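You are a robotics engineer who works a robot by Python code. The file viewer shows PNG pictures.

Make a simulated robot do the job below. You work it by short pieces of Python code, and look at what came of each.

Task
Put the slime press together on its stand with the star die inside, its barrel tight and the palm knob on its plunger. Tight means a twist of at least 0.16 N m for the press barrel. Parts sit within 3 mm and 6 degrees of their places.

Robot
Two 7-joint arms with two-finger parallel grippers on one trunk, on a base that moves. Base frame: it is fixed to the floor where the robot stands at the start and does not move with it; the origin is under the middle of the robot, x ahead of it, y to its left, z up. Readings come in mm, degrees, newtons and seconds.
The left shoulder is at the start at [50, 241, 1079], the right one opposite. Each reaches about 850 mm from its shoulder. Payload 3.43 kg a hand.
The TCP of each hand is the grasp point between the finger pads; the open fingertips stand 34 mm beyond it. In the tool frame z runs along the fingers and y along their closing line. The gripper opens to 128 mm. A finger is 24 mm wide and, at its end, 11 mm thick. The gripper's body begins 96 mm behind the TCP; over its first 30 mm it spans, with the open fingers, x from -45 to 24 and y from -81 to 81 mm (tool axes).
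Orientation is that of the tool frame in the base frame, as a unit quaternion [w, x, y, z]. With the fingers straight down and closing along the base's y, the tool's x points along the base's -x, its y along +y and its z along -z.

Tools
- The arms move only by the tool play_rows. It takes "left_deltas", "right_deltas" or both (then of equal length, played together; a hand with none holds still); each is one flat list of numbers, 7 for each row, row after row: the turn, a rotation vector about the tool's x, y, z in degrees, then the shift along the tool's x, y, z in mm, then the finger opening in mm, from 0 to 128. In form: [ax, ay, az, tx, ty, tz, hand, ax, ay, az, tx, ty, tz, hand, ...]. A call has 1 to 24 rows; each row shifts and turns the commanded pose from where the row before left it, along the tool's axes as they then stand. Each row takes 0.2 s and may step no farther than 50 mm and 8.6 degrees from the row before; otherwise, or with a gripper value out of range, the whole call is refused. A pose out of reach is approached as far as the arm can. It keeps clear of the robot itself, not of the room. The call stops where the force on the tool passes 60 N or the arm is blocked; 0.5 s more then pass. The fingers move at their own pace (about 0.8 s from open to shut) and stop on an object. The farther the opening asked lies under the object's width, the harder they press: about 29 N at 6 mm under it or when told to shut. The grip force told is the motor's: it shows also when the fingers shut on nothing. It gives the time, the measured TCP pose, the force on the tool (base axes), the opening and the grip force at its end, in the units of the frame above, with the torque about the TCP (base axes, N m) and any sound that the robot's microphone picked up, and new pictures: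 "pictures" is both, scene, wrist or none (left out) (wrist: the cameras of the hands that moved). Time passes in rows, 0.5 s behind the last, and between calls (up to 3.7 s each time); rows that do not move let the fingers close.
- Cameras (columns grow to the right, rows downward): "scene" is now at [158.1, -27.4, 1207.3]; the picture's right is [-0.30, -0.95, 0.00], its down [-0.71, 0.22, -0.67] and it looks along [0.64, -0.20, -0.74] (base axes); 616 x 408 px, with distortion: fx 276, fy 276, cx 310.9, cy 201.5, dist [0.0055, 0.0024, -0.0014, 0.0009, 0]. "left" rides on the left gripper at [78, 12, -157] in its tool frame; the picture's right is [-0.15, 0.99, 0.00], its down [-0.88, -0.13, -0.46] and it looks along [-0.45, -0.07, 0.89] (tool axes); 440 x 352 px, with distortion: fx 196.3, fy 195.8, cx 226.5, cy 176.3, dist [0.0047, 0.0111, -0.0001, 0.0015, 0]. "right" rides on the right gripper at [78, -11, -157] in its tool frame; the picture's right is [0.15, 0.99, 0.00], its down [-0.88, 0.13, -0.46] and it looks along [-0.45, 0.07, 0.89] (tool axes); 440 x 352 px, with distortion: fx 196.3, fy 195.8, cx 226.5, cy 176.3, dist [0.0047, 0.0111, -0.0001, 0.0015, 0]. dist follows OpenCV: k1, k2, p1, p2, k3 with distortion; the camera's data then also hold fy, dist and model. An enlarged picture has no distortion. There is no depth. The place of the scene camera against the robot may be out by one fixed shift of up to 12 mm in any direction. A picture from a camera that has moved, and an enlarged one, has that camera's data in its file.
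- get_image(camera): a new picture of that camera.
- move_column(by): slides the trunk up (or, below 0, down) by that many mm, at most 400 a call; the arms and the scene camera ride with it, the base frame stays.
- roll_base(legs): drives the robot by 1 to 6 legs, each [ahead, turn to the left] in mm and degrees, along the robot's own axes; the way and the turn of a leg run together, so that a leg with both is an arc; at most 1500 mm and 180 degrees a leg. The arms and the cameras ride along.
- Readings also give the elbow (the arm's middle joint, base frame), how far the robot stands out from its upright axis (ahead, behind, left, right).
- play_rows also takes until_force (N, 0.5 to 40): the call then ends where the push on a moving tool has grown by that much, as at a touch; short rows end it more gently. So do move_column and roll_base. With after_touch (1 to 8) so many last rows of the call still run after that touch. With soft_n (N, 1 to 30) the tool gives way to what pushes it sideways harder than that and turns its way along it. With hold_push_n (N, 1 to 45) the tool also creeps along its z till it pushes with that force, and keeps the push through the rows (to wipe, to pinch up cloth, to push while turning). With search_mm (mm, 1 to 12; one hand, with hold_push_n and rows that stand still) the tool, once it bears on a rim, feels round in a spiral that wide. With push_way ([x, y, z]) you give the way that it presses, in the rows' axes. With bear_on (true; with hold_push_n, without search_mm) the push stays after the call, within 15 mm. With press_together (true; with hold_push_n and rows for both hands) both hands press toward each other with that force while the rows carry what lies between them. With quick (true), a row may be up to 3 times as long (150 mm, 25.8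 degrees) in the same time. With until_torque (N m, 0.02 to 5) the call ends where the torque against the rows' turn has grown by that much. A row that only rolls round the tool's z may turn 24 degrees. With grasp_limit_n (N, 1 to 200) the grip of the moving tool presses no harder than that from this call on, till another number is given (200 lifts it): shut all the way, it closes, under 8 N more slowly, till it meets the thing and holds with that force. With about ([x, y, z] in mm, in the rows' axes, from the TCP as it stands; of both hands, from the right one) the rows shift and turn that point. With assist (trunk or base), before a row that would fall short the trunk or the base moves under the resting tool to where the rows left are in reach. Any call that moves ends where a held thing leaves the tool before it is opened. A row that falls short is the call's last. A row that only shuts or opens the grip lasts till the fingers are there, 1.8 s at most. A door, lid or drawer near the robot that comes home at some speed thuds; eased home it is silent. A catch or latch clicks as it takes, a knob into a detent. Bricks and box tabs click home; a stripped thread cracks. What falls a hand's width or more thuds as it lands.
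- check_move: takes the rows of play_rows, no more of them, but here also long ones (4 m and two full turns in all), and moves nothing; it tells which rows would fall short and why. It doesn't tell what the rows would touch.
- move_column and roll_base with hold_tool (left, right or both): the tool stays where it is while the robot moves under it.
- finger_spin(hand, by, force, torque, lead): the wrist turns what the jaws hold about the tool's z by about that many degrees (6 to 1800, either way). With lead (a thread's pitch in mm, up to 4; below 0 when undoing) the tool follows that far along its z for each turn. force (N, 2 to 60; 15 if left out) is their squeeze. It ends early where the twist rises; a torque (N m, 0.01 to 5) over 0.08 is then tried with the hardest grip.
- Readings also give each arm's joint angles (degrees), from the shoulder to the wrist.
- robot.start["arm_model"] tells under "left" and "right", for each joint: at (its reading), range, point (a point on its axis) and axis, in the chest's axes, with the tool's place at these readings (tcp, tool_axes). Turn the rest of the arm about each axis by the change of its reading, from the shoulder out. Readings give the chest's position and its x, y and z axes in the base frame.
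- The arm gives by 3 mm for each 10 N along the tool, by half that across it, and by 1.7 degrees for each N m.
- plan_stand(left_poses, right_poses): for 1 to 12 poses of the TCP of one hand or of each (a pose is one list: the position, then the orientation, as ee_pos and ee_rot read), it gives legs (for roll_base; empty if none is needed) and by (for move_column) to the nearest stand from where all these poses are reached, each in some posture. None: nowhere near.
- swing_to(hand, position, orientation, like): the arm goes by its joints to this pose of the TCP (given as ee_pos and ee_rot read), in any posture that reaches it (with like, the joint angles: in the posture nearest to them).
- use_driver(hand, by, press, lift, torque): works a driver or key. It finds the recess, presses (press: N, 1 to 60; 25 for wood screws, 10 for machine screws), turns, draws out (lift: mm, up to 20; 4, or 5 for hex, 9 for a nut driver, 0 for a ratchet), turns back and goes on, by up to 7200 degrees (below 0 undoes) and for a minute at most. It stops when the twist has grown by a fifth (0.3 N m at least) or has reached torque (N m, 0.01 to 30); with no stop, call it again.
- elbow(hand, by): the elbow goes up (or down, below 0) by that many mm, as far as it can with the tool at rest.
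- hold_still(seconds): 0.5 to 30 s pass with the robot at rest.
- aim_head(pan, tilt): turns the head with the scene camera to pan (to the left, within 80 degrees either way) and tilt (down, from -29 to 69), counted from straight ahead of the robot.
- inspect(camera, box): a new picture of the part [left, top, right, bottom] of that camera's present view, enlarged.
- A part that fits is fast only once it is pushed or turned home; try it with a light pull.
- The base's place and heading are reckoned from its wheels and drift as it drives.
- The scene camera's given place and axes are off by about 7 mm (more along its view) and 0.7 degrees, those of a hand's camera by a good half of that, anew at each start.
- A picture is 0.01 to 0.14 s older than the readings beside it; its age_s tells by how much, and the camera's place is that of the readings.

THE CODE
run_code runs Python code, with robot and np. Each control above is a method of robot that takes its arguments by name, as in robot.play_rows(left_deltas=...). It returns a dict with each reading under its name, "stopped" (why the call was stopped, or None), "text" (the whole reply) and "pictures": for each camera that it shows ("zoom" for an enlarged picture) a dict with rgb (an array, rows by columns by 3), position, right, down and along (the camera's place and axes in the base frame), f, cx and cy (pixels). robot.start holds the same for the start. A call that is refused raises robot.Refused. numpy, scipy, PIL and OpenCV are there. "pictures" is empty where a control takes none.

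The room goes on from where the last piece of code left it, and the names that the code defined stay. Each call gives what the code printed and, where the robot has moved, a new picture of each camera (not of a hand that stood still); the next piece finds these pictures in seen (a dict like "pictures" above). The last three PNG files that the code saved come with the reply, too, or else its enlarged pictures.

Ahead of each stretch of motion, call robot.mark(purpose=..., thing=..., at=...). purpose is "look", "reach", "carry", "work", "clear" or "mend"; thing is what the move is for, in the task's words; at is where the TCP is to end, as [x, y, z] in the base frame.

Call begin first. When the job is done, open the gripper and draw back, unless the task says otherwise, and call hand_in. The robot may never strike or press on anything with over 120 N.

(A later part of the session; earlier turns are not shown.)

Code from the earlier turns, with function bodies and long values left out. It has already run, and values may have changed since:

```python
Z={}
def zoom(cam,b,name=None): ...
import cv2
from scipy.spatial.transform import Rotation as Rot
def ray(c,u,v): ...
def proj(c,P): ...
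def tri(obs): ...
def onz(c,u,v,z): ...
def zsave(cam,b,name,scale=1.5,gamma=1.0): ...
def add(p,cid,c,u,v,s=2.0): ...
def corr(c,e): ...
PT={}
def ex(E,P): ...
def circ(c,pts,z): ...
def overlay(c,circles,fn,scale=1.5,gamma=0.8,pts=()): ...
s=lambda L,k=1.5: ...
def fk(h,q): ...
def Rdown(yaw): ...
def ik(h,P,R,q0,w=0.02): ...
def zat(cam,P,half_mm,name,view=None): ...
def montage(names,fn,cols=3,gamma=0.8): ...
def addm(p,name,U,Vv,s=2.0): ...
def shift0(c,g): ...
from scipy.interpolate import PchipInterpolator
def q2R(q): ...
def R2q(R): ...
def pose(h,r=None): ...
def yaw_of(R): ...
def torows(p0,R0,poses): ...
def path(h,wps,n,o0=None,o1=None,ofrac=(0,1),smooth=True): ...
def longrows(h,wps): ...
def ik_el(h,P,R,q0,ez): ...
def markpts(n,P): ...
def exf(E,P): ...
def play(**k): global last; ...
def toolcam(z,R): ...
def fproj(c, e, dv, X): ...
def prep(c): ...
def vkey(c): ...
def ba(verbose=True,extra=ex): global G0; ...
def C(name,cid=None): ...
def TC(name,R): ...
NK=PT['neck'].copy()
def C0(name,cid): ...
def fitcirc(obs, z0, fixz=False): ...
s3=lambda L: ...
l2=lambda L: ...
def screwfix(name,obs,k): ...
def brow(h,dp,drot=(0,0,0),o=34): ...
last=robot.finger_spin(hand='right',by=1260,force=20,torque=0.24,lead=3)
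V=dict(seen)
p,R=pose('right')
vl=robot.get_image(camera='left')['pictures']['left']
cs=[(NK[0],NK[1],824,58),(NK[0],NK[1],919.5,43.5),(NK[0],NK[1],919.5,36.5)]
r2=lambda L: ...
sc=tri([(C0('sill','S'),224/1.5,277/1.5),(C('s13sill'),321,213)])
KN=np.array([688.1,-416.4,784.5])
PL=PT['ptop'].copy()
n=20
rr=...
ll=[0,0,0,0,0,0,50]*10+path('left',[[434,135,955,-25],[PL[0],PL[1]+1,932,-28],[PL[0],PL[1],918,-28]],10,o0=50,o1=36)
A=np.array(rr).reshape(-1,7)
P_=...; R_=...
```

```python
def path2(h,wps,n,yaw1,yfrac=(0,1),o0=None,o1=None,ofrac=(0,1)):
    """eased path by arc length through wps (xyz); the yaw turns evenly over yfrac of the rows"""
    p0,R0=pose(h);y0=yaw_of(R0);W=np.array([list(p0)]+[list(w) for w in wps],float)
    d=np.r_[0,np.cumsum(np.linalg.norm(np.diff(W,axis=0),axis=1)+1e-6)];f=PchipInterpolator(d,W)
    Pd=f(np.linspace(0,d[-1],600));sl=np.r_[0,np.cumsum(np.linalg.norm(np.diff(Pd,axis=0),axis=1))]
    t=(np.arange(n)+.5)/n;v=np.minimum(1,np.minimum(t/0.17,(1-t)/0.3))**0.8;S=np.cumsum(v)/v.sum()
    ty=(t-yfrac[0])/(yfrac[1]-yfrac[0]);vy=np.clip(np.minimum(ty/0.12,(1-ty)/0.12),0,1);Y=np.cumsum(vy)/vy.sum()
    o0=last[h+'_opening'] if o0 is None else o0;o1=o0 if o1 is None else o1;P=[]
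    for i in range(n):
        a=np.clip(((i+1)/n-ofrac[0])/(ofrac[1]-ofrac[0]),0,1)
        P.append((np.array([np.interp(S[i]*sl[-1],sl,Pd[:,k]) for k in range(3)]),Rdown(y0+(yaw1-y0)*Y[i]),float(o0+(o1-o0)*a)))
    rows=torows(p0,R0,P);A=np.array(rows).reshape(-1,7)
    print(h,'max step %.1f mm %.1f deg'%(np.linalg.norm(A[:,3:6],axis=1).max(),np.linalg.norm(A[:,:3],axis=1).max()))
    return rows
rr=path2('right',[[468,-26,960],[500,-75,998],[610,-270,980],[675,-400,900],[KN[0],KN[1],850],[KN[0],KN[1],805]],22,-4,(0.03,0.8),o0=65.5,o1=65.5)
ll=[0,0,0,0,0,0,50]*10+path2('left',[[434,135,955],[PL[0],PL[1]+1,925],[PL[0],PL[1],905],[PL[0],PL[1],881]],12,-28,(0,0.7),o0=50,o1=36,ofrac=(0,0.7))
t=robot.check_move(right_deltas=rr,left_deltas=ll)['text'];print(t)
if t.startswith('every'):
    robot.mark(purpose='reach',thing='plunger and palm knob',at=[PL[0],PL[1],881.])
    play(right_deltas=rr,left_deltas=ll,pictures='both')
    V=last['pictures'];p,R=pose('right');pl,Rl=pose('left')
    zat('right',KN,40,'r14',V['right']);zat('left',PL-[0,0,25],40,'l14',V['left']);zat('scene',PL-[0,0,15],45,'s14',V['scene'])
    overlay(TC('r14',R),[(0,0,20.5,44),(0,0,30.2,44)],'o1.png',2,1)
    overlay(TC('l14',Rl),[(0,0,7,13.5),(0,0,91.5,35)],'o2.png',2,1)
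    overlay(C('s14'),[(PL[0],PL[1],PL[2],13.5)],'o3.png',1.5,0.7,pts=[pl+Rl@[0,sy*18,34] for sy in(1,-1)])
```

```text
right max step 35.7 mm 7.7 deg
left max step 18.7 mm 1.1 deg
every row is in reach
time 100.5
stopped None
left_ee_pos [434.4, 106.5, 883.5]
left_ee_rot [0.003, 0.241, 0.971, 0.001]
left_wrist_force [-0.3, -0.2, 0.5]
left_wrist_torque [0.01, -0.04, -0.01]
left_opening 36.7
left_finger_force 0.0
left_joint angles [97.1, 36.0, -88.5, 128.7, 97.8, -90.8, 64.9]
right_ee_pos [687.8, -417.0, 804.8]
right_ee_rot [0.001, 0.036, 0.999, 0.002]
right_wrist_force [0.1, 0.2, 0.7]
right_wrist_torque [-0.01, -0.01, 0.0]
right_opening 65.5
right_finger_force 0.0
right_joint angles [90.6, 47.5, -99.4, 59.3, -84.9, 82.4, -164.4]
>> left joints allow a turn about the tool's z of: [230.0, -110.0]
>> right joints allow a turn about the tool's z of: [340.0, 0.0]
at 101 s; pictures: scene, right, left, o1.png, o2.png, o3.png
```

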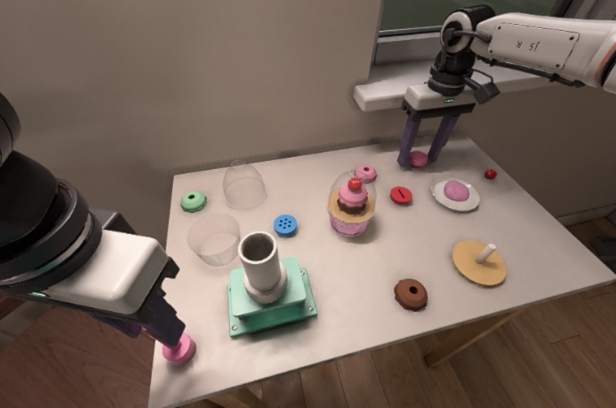

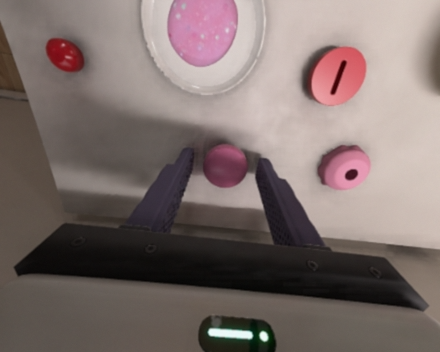

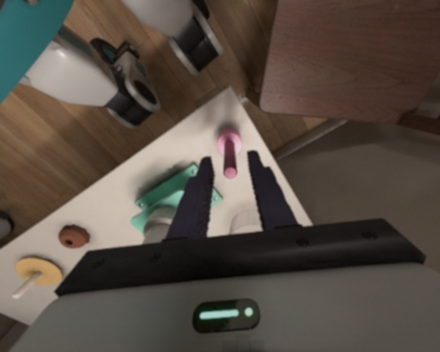

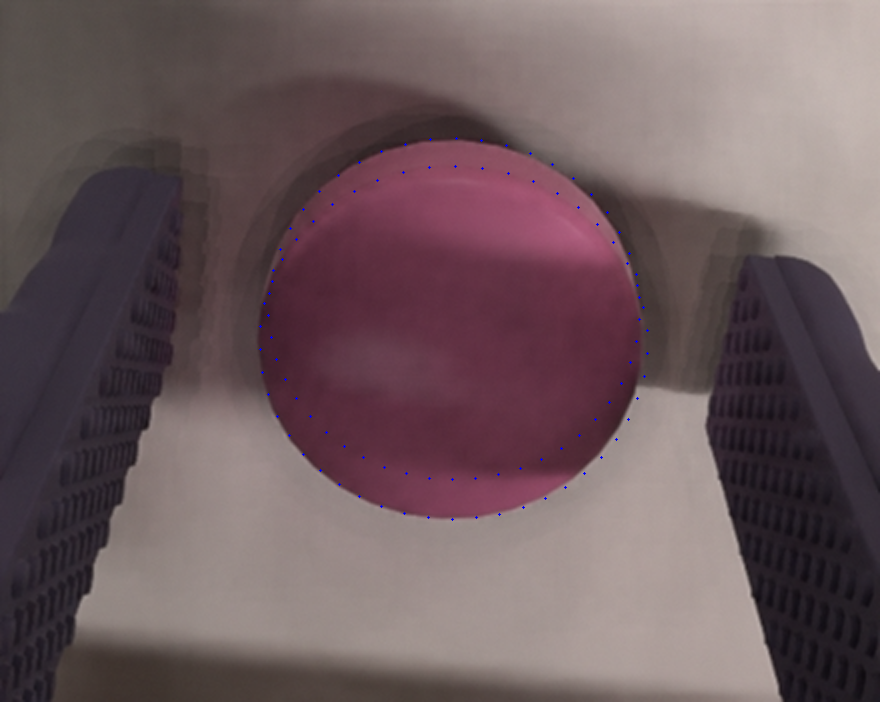

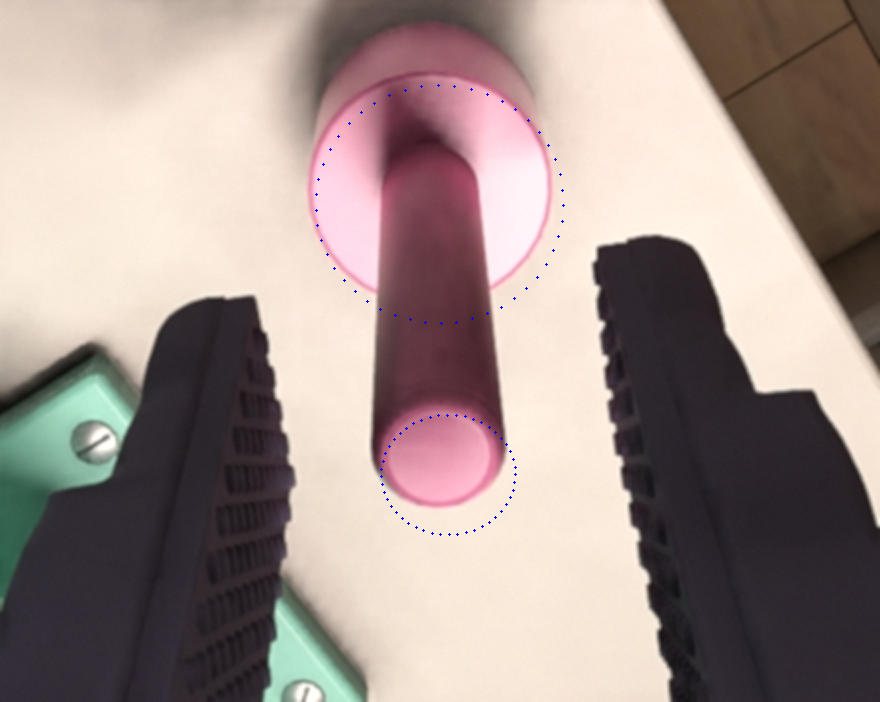

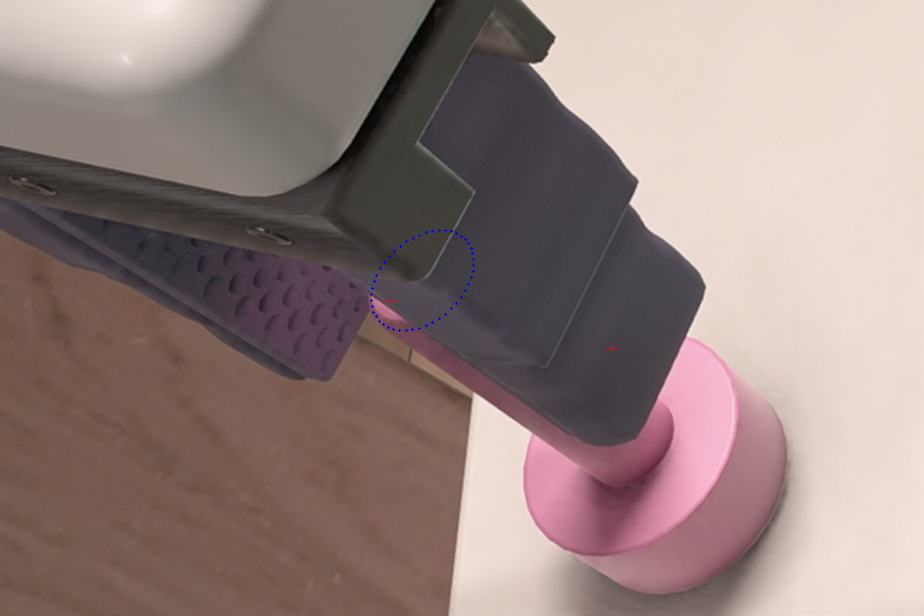

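```python
play(left_deltas=[0,0,0,0.8,-1.0,2.0,30]+[0,0,0,0,0,0,4]*2,right_deltas=[0,0,0,0,0,0,58]+[0,0,0,0,0,0,34]*2,pictures='wrist')
V=last['pictures'];p,R=pose('right');pl,Rl=pose('left')
zat('right',KN,36,'r15',V['right']);zat('left',PL-[0,0,30],40,'l15',V['left'])
overlay(TC('r15',R),[(0,0,20.5,44),(0,0,30.2,44)],'o1.png',2,1)
overlay(TC('l15',Rl),[(0,0,7.5,13.5),(0,0,92,34.5),(0,0,121.5,34.5)],'o2.png',2,1)
BT=np.array([NK[0],NK[1],919.5])
n=16
ll=path2('left',[[436,104,960],[446,70,1045],[461,0,1066],[BT[0],BT[1],1054]],n,-28,o0=4)
rr=path2('right',[[684,-414,860],[620,-355,970],[495,-262,1030]],n,15,(0.3,1),o0=34)
print(robot.check_move(right_deltas=rr+[0,0,0,0,0,0,34],left_deltas=ll+[0,0,0,0,0,90,4])['text'])
A=np.array(ll).reshape(-1,7);P_,R_=pose('left')
for a in A:
    P_=P_+R_@a[3:6];R_=R_@Rot.from_rotvec(np.radians(a[:3])).as_matrix();print(np.round(P_),'bottom',round(P_[2]-121.5),'dist',round(np.linalg.norm(P_[:2]-BT[:2])))
```

```text
time 101.9
stopped None
left_ee_pos [434.1, 107.1, 880.7]
left_ee_rot [0.003, 0.241, 0.971, 0.001]
left_wrist_force [-0.7, -0.4, 0.2]
left_wrist_torque [-0.02, 0.02, -0.02]
left_opening 12.5
left_finger_force 27.6
left_joint angles [96.9, 36.0, -88.7, 128.9, 97.4, -90.6, 65.1]
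right_ee_pos [687.7, -417.2, 804.7]
right_ee_rot [0.001, 0.036, 0.999, 0.002]
right_wrist_force [0.1, 0.3, -0.3]
right_wrist_torque [-0.01, 0.0, 0.0]
right_opening 42.4
right_finger_force 29.3
right_joint angles [90.6, 47.5, -99.4, 59.3, -84.9, 82.4, -164.4]
>> left joints allow a turn about the tool's z of: [230.0, -110.0]
>> right joints allow a turn about the tool's z of: [340.0, 0.0]
left max step 21.8 mm 0.4 deg
right max step 29.0 mm 1.9 deg
every row is in reach
[434. 107. 886.] bottom 765 dist 135
[434. 107. 900.] bottom 778 dist 135
[435. 106. 920.] bottom 799 dist 134
[435. 105. 942.] bottom 821 dist 133
[436. 104. 964.] bottom 842 dist 131
[438. 100. 985.] bottom 864 dist 127
[ 439.   93. 1006.] bottom 884 dist 121
[ 442.   85. 1026.] bottom 904 dist 112
[ 445.   72. 1043.] bottom 922 dist 99
[ 450.   54. 1054.] bottom 932 dist 80
[ 454.   34. 1061.] bottom 939 dist 59
[ 458.   14. 1065.] bottom 943 dist 39
[ 462.   -3. 1066.] bottom 944 dist 22
[ 464.  -14. 1061.] bottom 939 dist 10
[ 466.  -21. 1056.] bottom 935 dist 3
[ 467.  -24. 1054.] bottom 932 dist 0
at 102 s; pictures: scene, right, left, o1.png, o2.png
```

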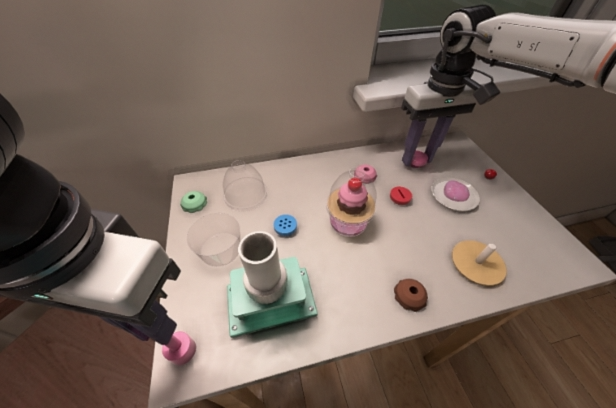

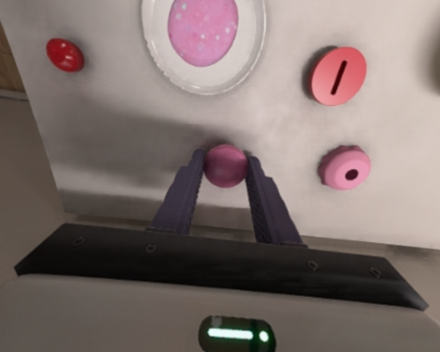

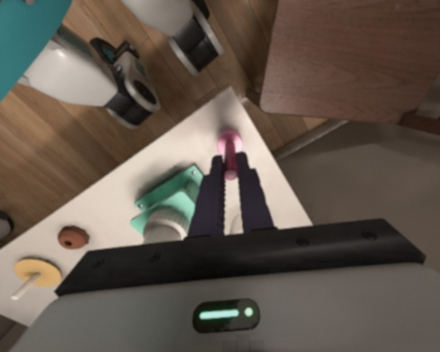

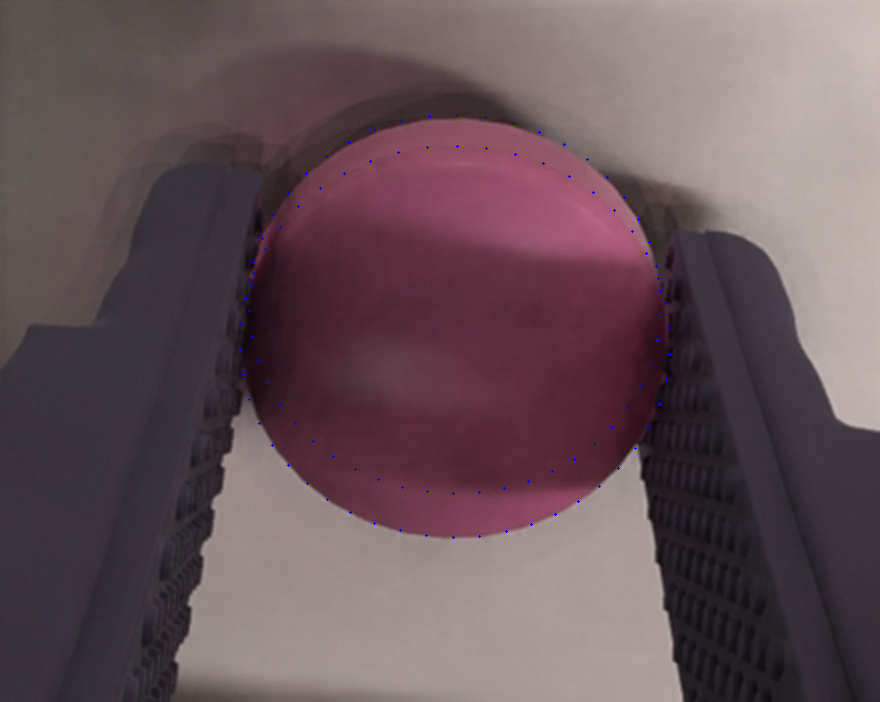

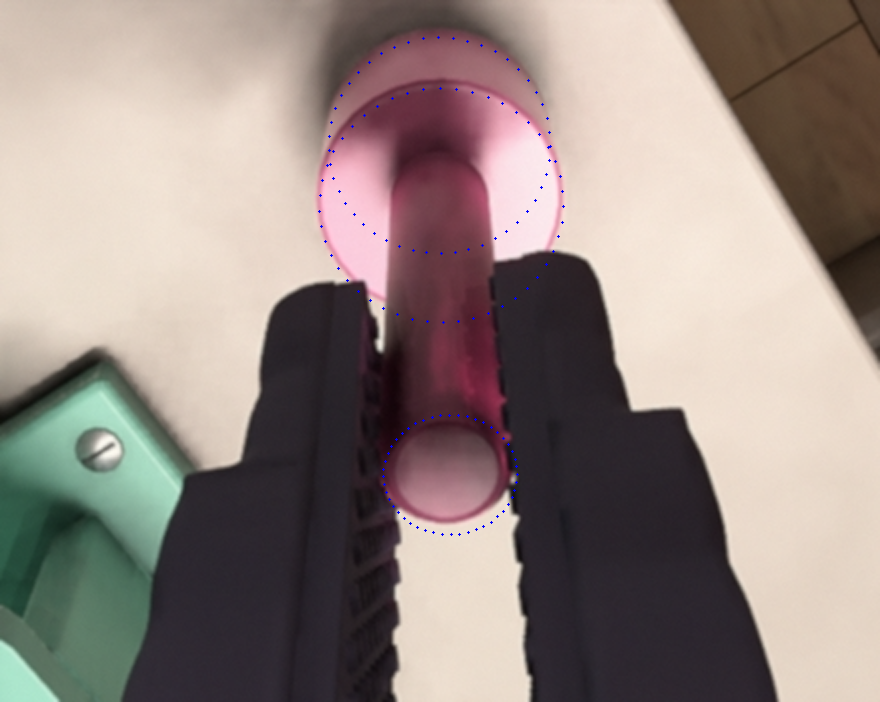

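```python
tp=BT-Rdown(-28)@[1.2,0,0]
n=14
ll=path2('left',[[436,104,960],[446,70,1045],[461,0,1066],[tp[0],tp[1],1054]],n,-28,o0=4)
rr=path2('right',[[684,-414,860],[620,-355,970],[495,-262,1030]],n,15,(0.3,1),o0=34)
robot.mark(purpose='carry',thing='plunger',at=[tp[0],tp[1],965.])
play(right_deltas=rr,left_deltas=ll,pictures='both')
V=last['pictures'];p,R=pose('right');pl,Rl=pose('left')
zat('right',BT+[0,0,10],50,'r16',V['right']);zat('left',BT+[0,0,10],45,'l16',V['left']);zat('scene',BT+[0,0,20],50,'s16',V['scene'])
b0=pl+Rl@[1.2,0,121.5];b1=pl+Rl@[1.2,0,92];print(b0)
cs=[(b0[0],b0[1],b0[2],34.5),(b1[0],b1[1],b1[2],34.5),(BT[0],BT[1],BT[2],43.5)]
overlay(C('r16'),cs,'o1.png',2,0.8);overlay(C('s16'),cs,'o2.png',1.5,0.7);overlay(C('l16'),cs,'o3.png',2,0.8)
```

```text
left max step 25.0 mm 0.4 deg
right max step 33.0 mm 2.2 deg
time 105.2
stopped None
left_ee_pos [467.2, -25.0, 1052.6]
left_ee_rot [-0.002, 0.241, 0.971, 0.001]
left_wrist_force [0.0, 0.0, -0.8]
left_wrist_torque [-0.01, 0.01, -0.01]
left_opening 12.5
left_finger_force 27.5
left_joint angles [117.6, 8.1, -81.2, 91.4, 118.3, -101.0, 60.3]
right_ee_pos [494.7, -261.2, 1029.2]
right_ee_rot [-0.004, -0.131, 0.991, -0.001]
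right_wrist_force [-0.5, -0.8, -0.2]
right_wrist_torque [0.02, -0.01, 0.0]
right_opening 42.4
right_finger_force 29.1
right_joint angles [118.5, 57.0, -88.5, 110.8, -65.4, 107.9, -137.3]
>> left joints allow a turn about the tool's z of: [230.0, -140.0]
>> right joints allow a turn about the tool's z of: [320.0, -30.0]
[465.72631471 -24.08614654 931.10644822]
at 105 s; pictures: scene, right, left, o1.png, o2.png, o3.png
```

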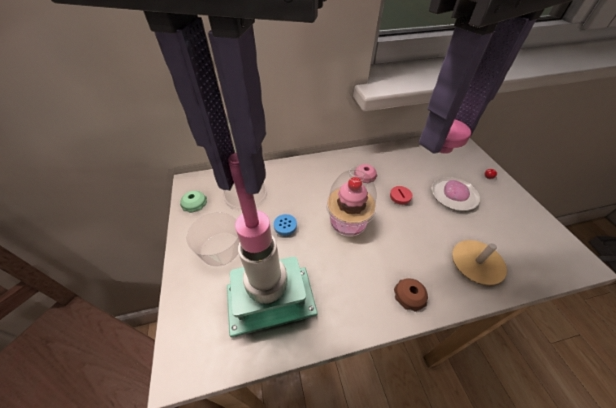

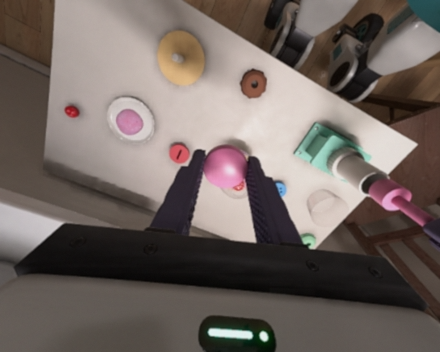

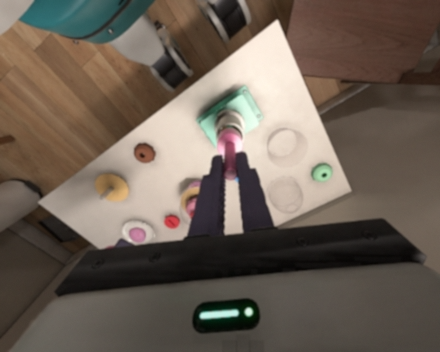

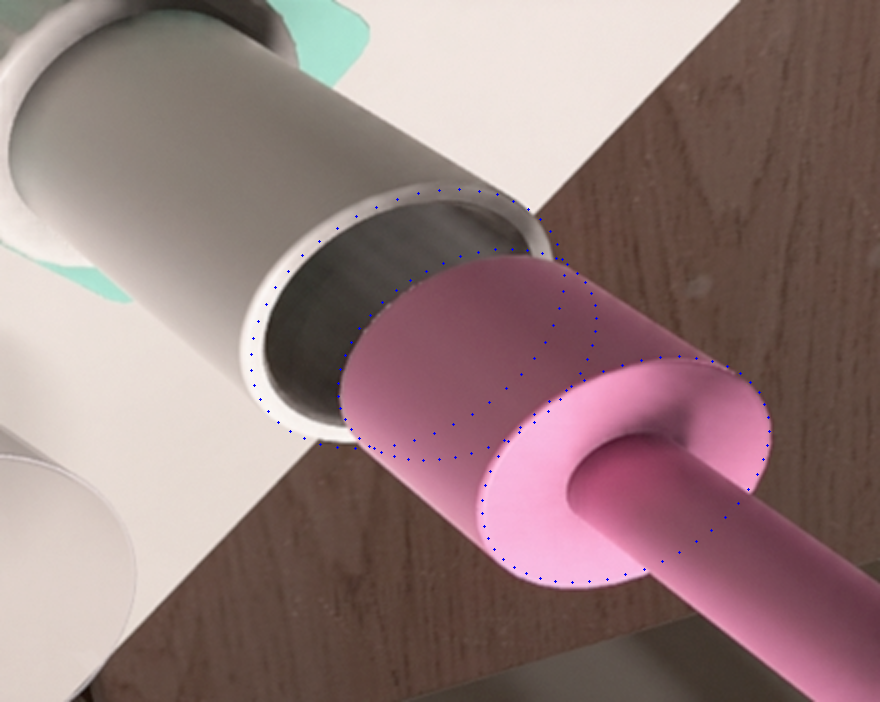

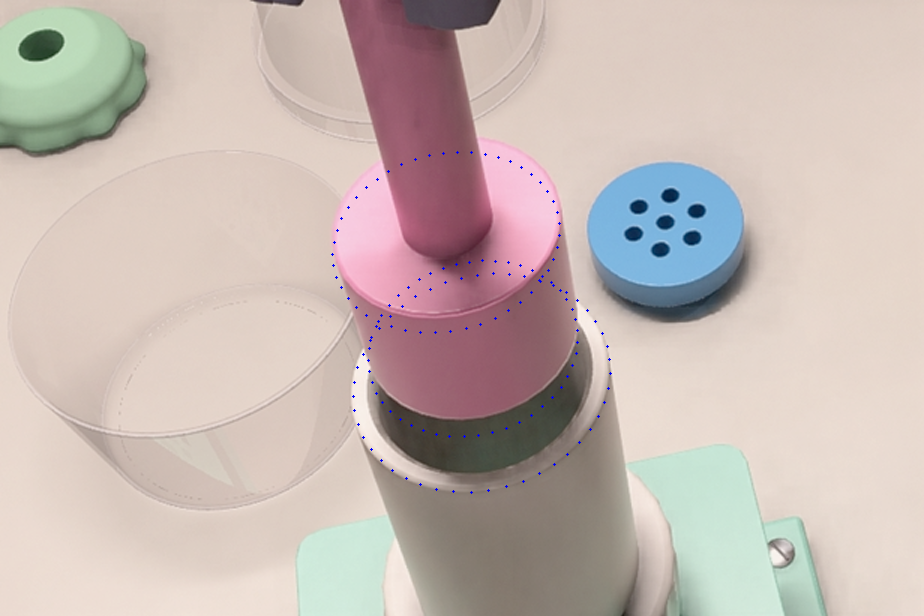

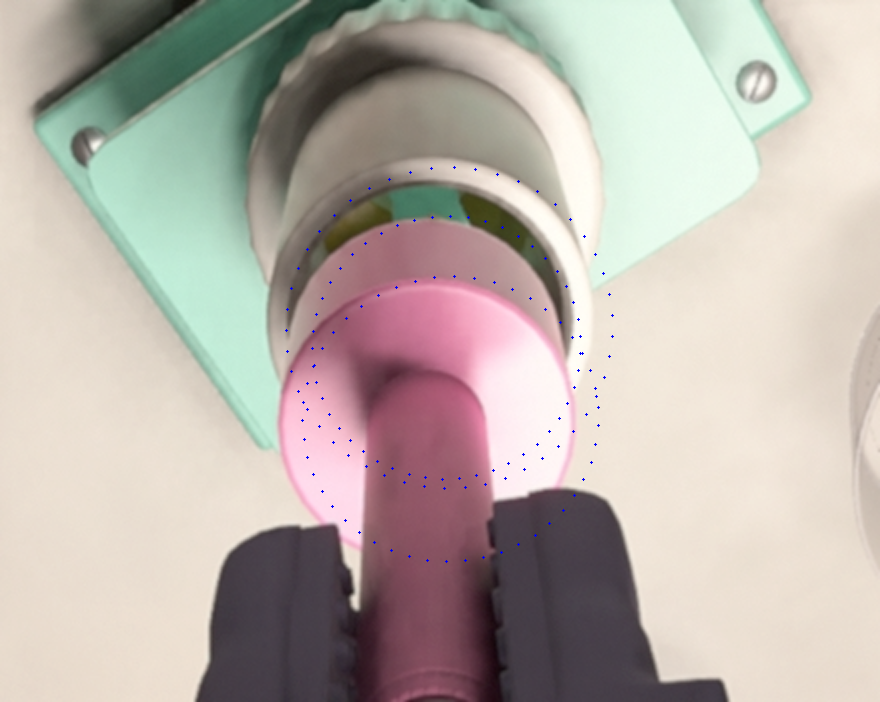

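```python
def rimfix(name,pts,k,P):
    c=C(name);x,_=circ(c,s(pts,k),P[2]);d=np.r_[P[:2]-x[:2],0];c['position']=c['position']+d;print(name,'dia',x[2],'shift',np.round(d,1),_);return c
cr=rimfix('r16',[(240,352),(275,262),(350,204),(450,182),(530,210),(552,255),(262,412),(335,441)],2,BT)
c_s=rimfix('s16',[(352,400),(385,463),(465,490),(560,456),(610,370),(590,315)],1.5,BT)
cl=rimfix('l16',[(268,315),(310,210),(430,157),(545,205),(592,310)],2,BT)
ob=[(cr,s([(340,395),(370,325),(440,274),(510,255),(550,262)],2)),(c_s,s([(375,375),(410,408),(460,418),(530,397),(575,340)],1.5)),(cl,s([(298,310),(350,243),(428,219),(505,243),(555,310)],2))]
print('bottom',fitcirc(ob,932))
ob=[(cr,s([(478,520),(520,425),(600,372),(690,356),(771,430),(750,492),(580,589),(505,569)],2)),(c_s,s([(334,235),(365,295),(430,315),(510,289),(561,215),(520,150)],1.5)),(cl,s([(279,425),(325,322),(428,280),(530,320),(576,425),(320,525)],2))]
print('top',fitcirc(ob,961))
```

```text
r16 dia 43.6 shift [0.4 2.5 0. ] [-0.2  0.2  0.1 -0.2  0.1  0.   0.1 -0. ]
s16 dia 43.5 shift [-0.4 -0.1  0. ] [ 0.  -0.   0.  -0.2  0.3 -0.2]
l16 dia 43.0 shift [2.7 1.2 0. ] [-0.   0.   0.  -0.1  0. ]
bottom (array([466.2, -24.6, 935.1,  34.3]), np.float64(0.38))
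top (array([466.3, -25. , 963.6,  34.5]), np.float64(0.66))
at 105 s; pictures: none, as the robot has not moved
```

```python
rows=brow('left',[0.6,0.5,-5],o=4)+brow('left',[0,0,-5],o=4)*17+brow('left',[0,0,-2],o=4)*3
play(left_deltas=rows,until_force=6,pictures='both')
```

```text
time 109.8
stopped stopped in row 20 (left hand): the force on the tool changed by as much as was asked; the commanded pose now lies on the row's line, as far along as the tool got
left_ee_pos [467.4, -24.4, 963.1]
left_ee_rot [-0.001, 0.241, 0.971, 0.001]
left_wrist_force [0.7, -0.1, -0.3]
left_wrist_torque [-0.01, -0.05, -0.04]
left_opening 12.5
left_finger_force 27.0
left_joint angles [109.9, 9.9, -87.6, 100.7, 110.5, -92.0, 63.8]
>> left joints allow a turn about the tool's z of: [240.0, -140.0]
>> stopped in row 20 (left hand): the force on the tool changed by as much as was asked; the commanded pose now lies on the row's line, as far along as the tool got
at 110 s; pictures: scene, left
```

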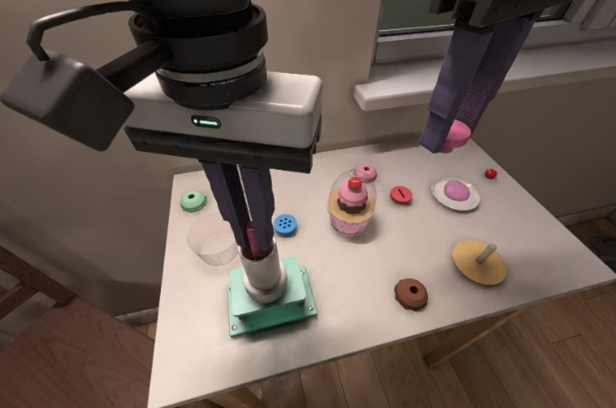

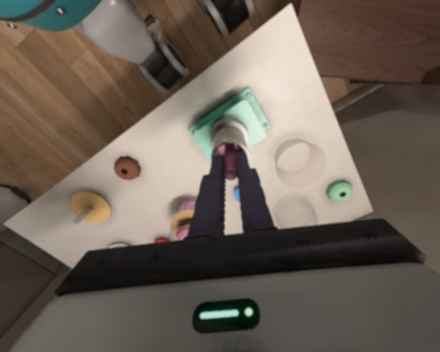

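```python
robot.mark(purpose='clear',thing='plunger',at=[450,215,1060.])
play(left_deltas=[0,0,0,0,0,0,36],pictures='none')
ll=path2('left',[[467,-22,1000],[462,30,1040],[450,215,1060]],10,-5,(0.3,1),o0=36,o1=50,ofrac=(0,.5))+[0,0,0,0,0,0,50]*4
rr=[0,0,0,0,0,0,34]*5+path2('right',[[480,-130,1034],[468,-40,1027],[NK[0],NK[1],1018]],9,10,(0,1),o0=34)
t=robot.check_move(right_deltas=rr,left_deltas=ll)['text'];print(t)
if t.startswith('every'):
    robot.mark(purpose='carry',thing='palm knob',at=[NK[0],NK[1],988.])
    play(right_deltas=rr,left_deltas=ll,pictures='both')
    V=last['pictures'];p,R=pose('right');pl,Rl=pose('left')
    zat('right',BT+[0,0,45],45,'r17',V['right']);zat('left',BT+[0,0,40],55,'l17',V['left']);zat('scene',BT+[0,0,45],55,'s17',V['scene'])
    k0=p+R@[0,0,30.2];k1=p+R@[0,0,20.5];k2=p+R@[0,0,44.8];print(k0,k2)
    cs=[(k0[0],k0[1],k0[2],44),(k2[0],k2[1],k2[2],24.4),(BT[0],BT[1],BT[2],43.5),(BT[0],BT[1],957,13.5)]
    overlay(C('r17'),cs,'o1.png',2,0.8);overlay(C('s17'),cs,'o2.png',1.5,0.7);overlay(C('l17'),cs,'o3.png',2,0.8)
```

```text
time 110.5
stopped None
left_ee_pos [467.3, -24.4, 963.1]
left_ee_rot [-0.001, 0.241, 0.971, 0.001]
left_wrist_force [-0.5, 0.2, -1.0]
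left_wrist_torque [0.04, 0.02, 0.0]
left_opening 35.8
left_finger_force 0.0
left_joint angles [110.0, 9.9, -87.6, 100.8, 110.5, -92.0, 63.8]
>> left joints allow a turn about the tool's z of: [240.0, -140.0]
left max step 36.7 mm 3.7 deg
right max step 33.5 mm 0.7 deg
every row is in reach
time 113.7
stopped None
left_ee_pos [451.7, 215.0, 1060.6]
left_ee_rot [-0.002, 0.045, 0.999, 0.001]
left_wrist_force [1.3, 0.3, 0.1]
left_wrist_torque [-0.02, 0.03, 0.01]
left_opening 50.0
left_finger_force 0.1
left_joint angles [121.9, 51.9, -83.5, 115.5, 123.1, -108.8, 65.2]
right_ee_pos [467.7, -22.6, 1018.0]
right_ee_rot [-0.003, -0.087, 0.996, -0.002]
right_wrist_force [0.5, 0.1, -0.4]
right_wrist_torque [0.0, 0.01, 0.02]
right_opening 42.4
right_finger_force 28.7
right_joint angles [119.4, 18.3, -89.2, 103.0, -60.2, 93.4, -104.1]
>> left joints allow a turn about the tool's z of: [240.0, -130.0]
>> right joints allow a turn about the tool's z of: [320.0, -70.0]
[467.52996605 -22.73613593 987.80078552] [467.4477642  -22.80194998 973.20116527]
at 114 s; pictures: scene, right, left, o1.png, o2.png, o3.png
```

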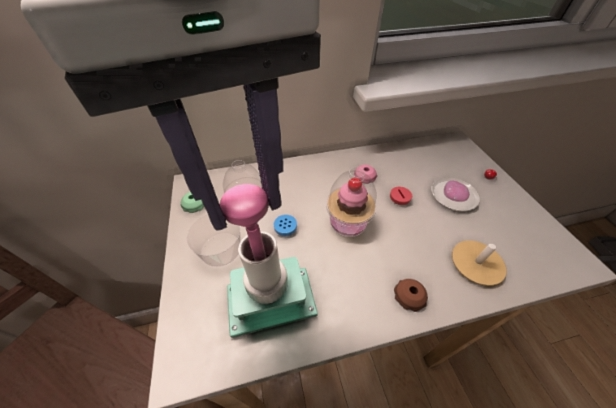

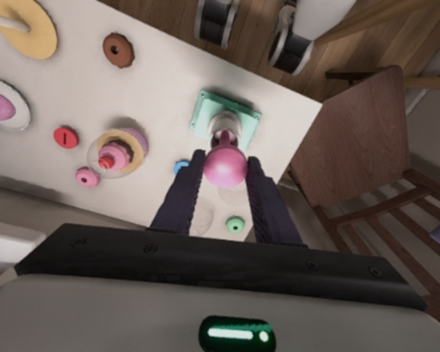

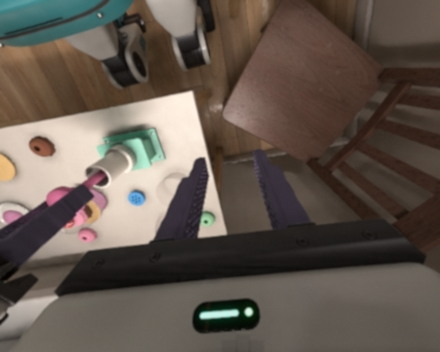

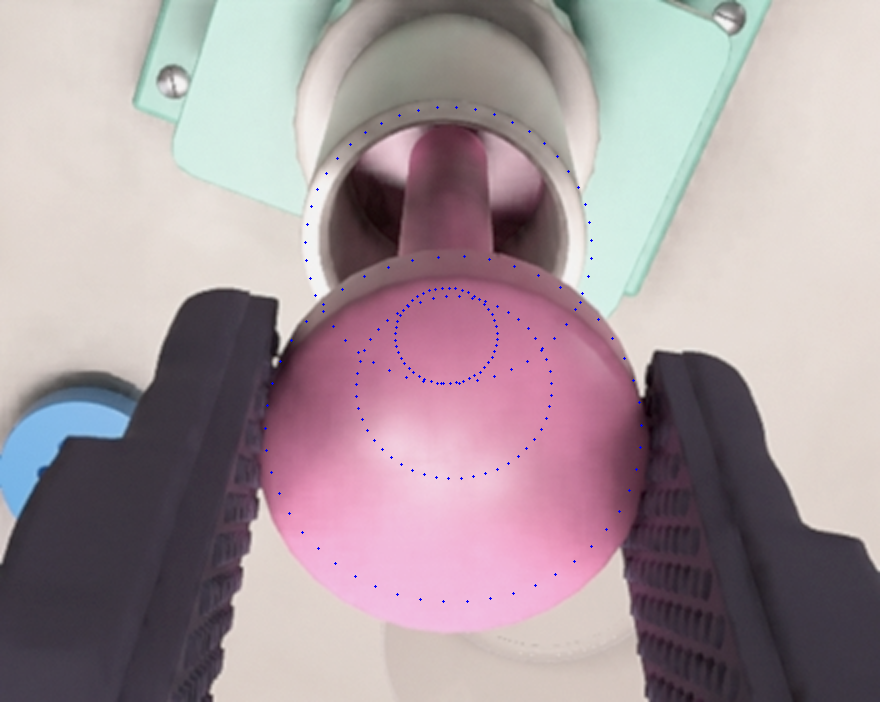

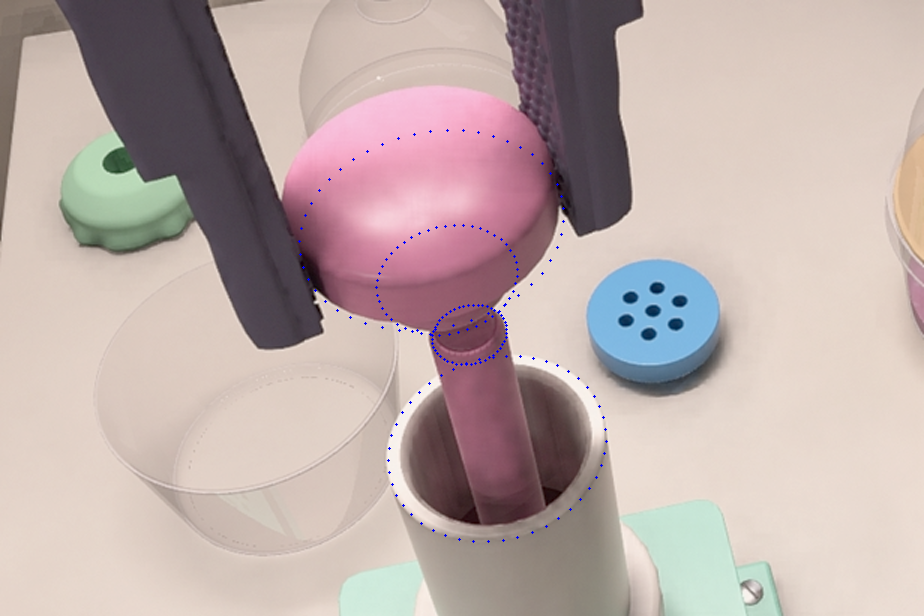

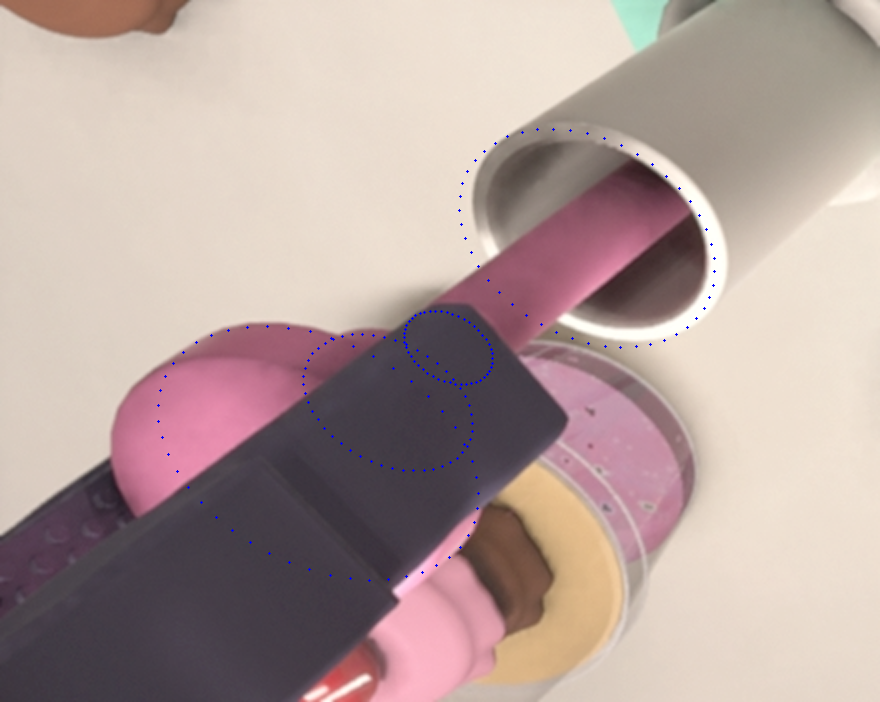

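```python
cr=rimfix('r17',[(302,240),(335,148),(445,100),(550,143),(587,235),(318,295),(580,283)],2,BT)
c_s=rimfix('s17',[(387,460),(415,520),(485,540),(570,510),(608,430),(570,369),(410,400)],1.5,BT)
cl=rimfix('l17',[(473,205),(500,143),(570,122),(670,165),(727,265),(690,328),(630,342),(570,327)],2,BT)
lo=[(cr,s([(305,322),(370,267),(455,250),(540,272),(605,325)],2)),(c_s,s([(320,293),(365,321),(410,328),(535,268),(556,228)],1.5)),(cl,s([(185,348),(225,329),(270,323),(325,333)],2))]
up=[(cr,s([(262,455),(300,560),(380,621),(450,632),(545,608),(615,545)],2)),(c_s,s([(283,200),(320,128),(380,94),(440,86),(500,101)],1.5)),(cl,s([(111,450),(130,510),(120,408)],2))]
print('lower',fitcirc(lo,988));print('upper',fitcirc(up,998))
# rod axis: mid-line between its two edges
def mid(c,a,b,k):
    o,d1=ray(c,*s([a],k)[0]);o,d2=ray(c,*s([b],k)[0]);n=np.cross(d1+d2,[0,0,1.]);return o,n/np.linalg.norm(n)
M=[mid(cr,(398,250),(494,250),2),mid(c_s,(439,375),(513,362),1.5),mid(cl,(470,278),(532,340),2)]
A=np.array([n[:2] for o,n in M]);b=np.array([n@o for o,n in M]);x=np.linalg.lstsq(A,b,rcond=None)[0];print('rod',np.round(x,1),np.round(A@x-b,1))
print('rod top',np.round(onz(c_s,466/1.5,327/1.5,957),1))
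```

```text
r17 dia 43.2 shift [1.1 0.9 0. ] [ 0.2  0.1 -0.2  0.1 -0.1 -0.2  0.1]
s17 dia 44.1 shift [-0.2  0.2  0. ] [-0.   0.3 -0.3 -0.   0.1  0.  -0.1]
l17 dia 43.3 shift [ 0.4 -2.6  0. ] [-0.1 -0.   0.3 -0.3  0.1 -0.   0.1 -0. ]
lower (array([466.4, -22.2, 989.5,  42.5]), np.float64(0.61))
upper (array([ 467. ,  -22.3, 1000.2,   41.8]), np.float64(0.51))
rod [466.4 -23.9] [-0.2  0.2 -0.1]
rod top [468.2 -23.7 957. ]
at 114 s; pictures: none, as the robot has not moved
```

```python
z0=last['right_ee_pos'][2]
rows=brow('right',[0,-1.6,-4])+brow('right',[0,0,-4])*3+brow('right',[0,0,-2.5])*9
play(right_deltas=rows,until_force=6,pictures='both')
print('down',z0-last['right_ee_pos'][2])
V=last['pictures'];zat('scene',BT+[0,0,35],50,'s18',V['scene']);montage(['s18'],'m1.png',1,0.7)
```

```text
time 116.4
stopped stopped in row 11 (right hand): the force on the tool changed by as much as was asked; the commanded pose now lies on the row's line, as far along as the tool got
right_ee_pos [468.5, -25.1, 991.1]
right_ee_rot [-0.002, -0.087, 0.996, -0.001]
right_wrist_force [0.2, -1.3, 1.1]
right_wrist_torque [0.0, 0.02, 0.01]
right_opening 42.4
right_finger_force 28.9
right_joint angles [116.8, 18.9, -90.6, 105.9, -63.1, 91.0, -102.9]
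>> right joints allow a turn about the tool's z of: [320.0, -70.0]
>> heard: snap
>> stopped in row 11 (right hand): the force on the tool changed by as much as was asked; the commanded pose now lies on the row's line, as far along as the tool got
down 26.899999999999977
m1.png cell 616 411
at 116 s; pictures: scene, right, m1.png
```

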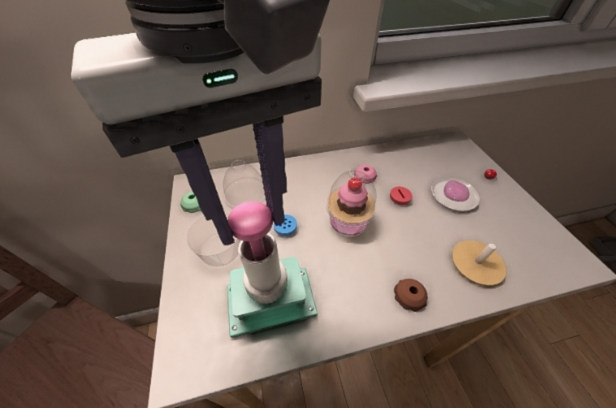

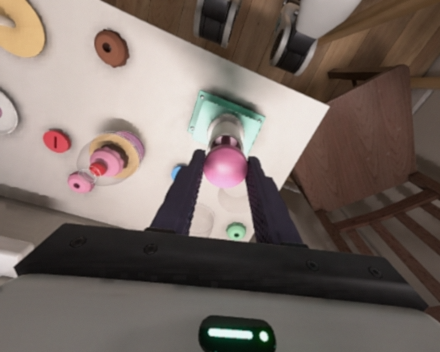

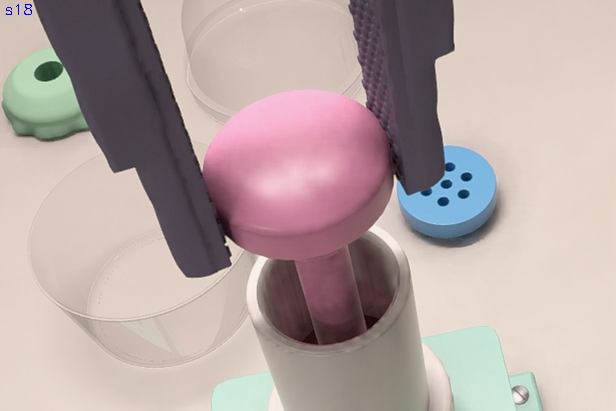

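```python
robot.mark(purpose='work',thing='palm knob',at=[NK[0],NK[1],989.])
Z['s18a']=Z['s18']
play(right_deltas=[0,0,0,0,0,1.5,34]*8,until_force=13,pictures='both')
V=last['pictures'];p,R=pose('right');zat('scene',BT+[0,0,35],50,'s19',V['scene']);zat('right',BT+[0,0,35],40,'r19',V['right']);zat('left',BT+[0,0,30],50,'l19')
montage(['s18a','s19','r19','l19'],'m1.png',2,0.7)
```

```text
time 118.1
stopped stopped in row 6 (right hand): the force on the tool changed by as much as was asked; the commanded pose now lies on the row's line, as far along as the tool got
right_ee_pos [468.5, -25.4, 991.0]
right_ee_rot [-0.002, -0.087, 0.996, -0.001]
right_wrist_force [0.3, -0.4, 1.9]
right_wrist_torque [0.03, -0.08, -0.02]
right_opening 42.4
right_finger_force 28.7
right_joint angles [116.7, 19.0, -90.4, 106.0, -63.3, 91.1, -102.9]
>> right joints allow a turn about the tool's z of: [320.0, -70.0]
>> stopped in row 6 (right hand): the force on the tool changed by as much as was asked; the commanded pose now lies on the row's line, as far along as the tool got
m1.png cell 616 411
at 118 s; pictures: scene, m1.png
```

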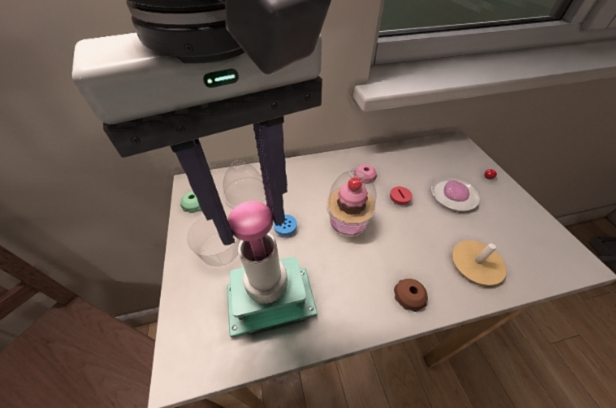

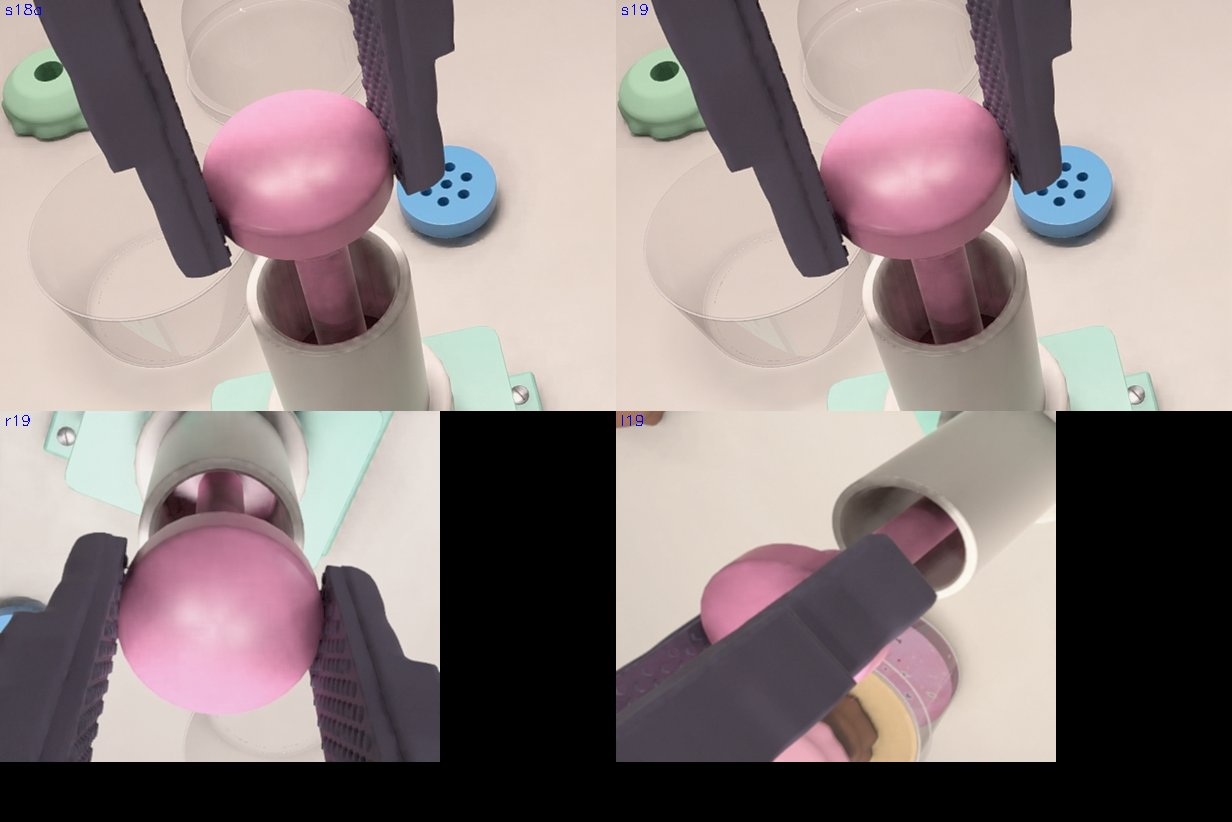

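```python
play(right_deltas=[0,0,0,0,0,-4,34]*2,until_force=5,pictures='both')
V=last['pictures']
zat('right',BT+[0,0,35+8],40,'r20',V['right']);zat('scene',BT+[0,0,35],50,'s20',V['scene'])
for n in ('r19','r20'):
    Z[n+'b']=dict(Z[n],rgb=cv2.resize(Z[n]['rgb'][10:150,120:320],None,fx=3,fy=3,interpolation=cv2.INTER_CUBIC))
montage(['r19b','r20b','s19','s20'],'m1.png',2,0.6)
print(proj(C('r19'),[[460,-24,872.5]]),proj(C('r20'),[[460,-24,872.5],[460,-24,880.5]]))
```

```text
time 119.0
stopped None
right_ee_pos [468.3, -26.2, 997.8]
right_ee_rot [-0.003, -0.087, 0.996, -0.001]
right_wrist_force [0.8, 0.1, -0.8]
right_wrist_torque [0.0, 0.02, 0.04]
right_opening 42.4
right_finger_force 28.5
right_joint angles [117.2, 18.9, -89.8, 105.2, -62.5, 92.0, -103.2]
>> right joints allow a turn about the tool's z of: [320.0, -70.0]
m1.png cell 616 420
[[229.97901737  55.49978809]] [[230.1639813   48.94128033]
 [230.32544857  55.65878887]]
at 119 s; pictures: scene, right, m1.png
```

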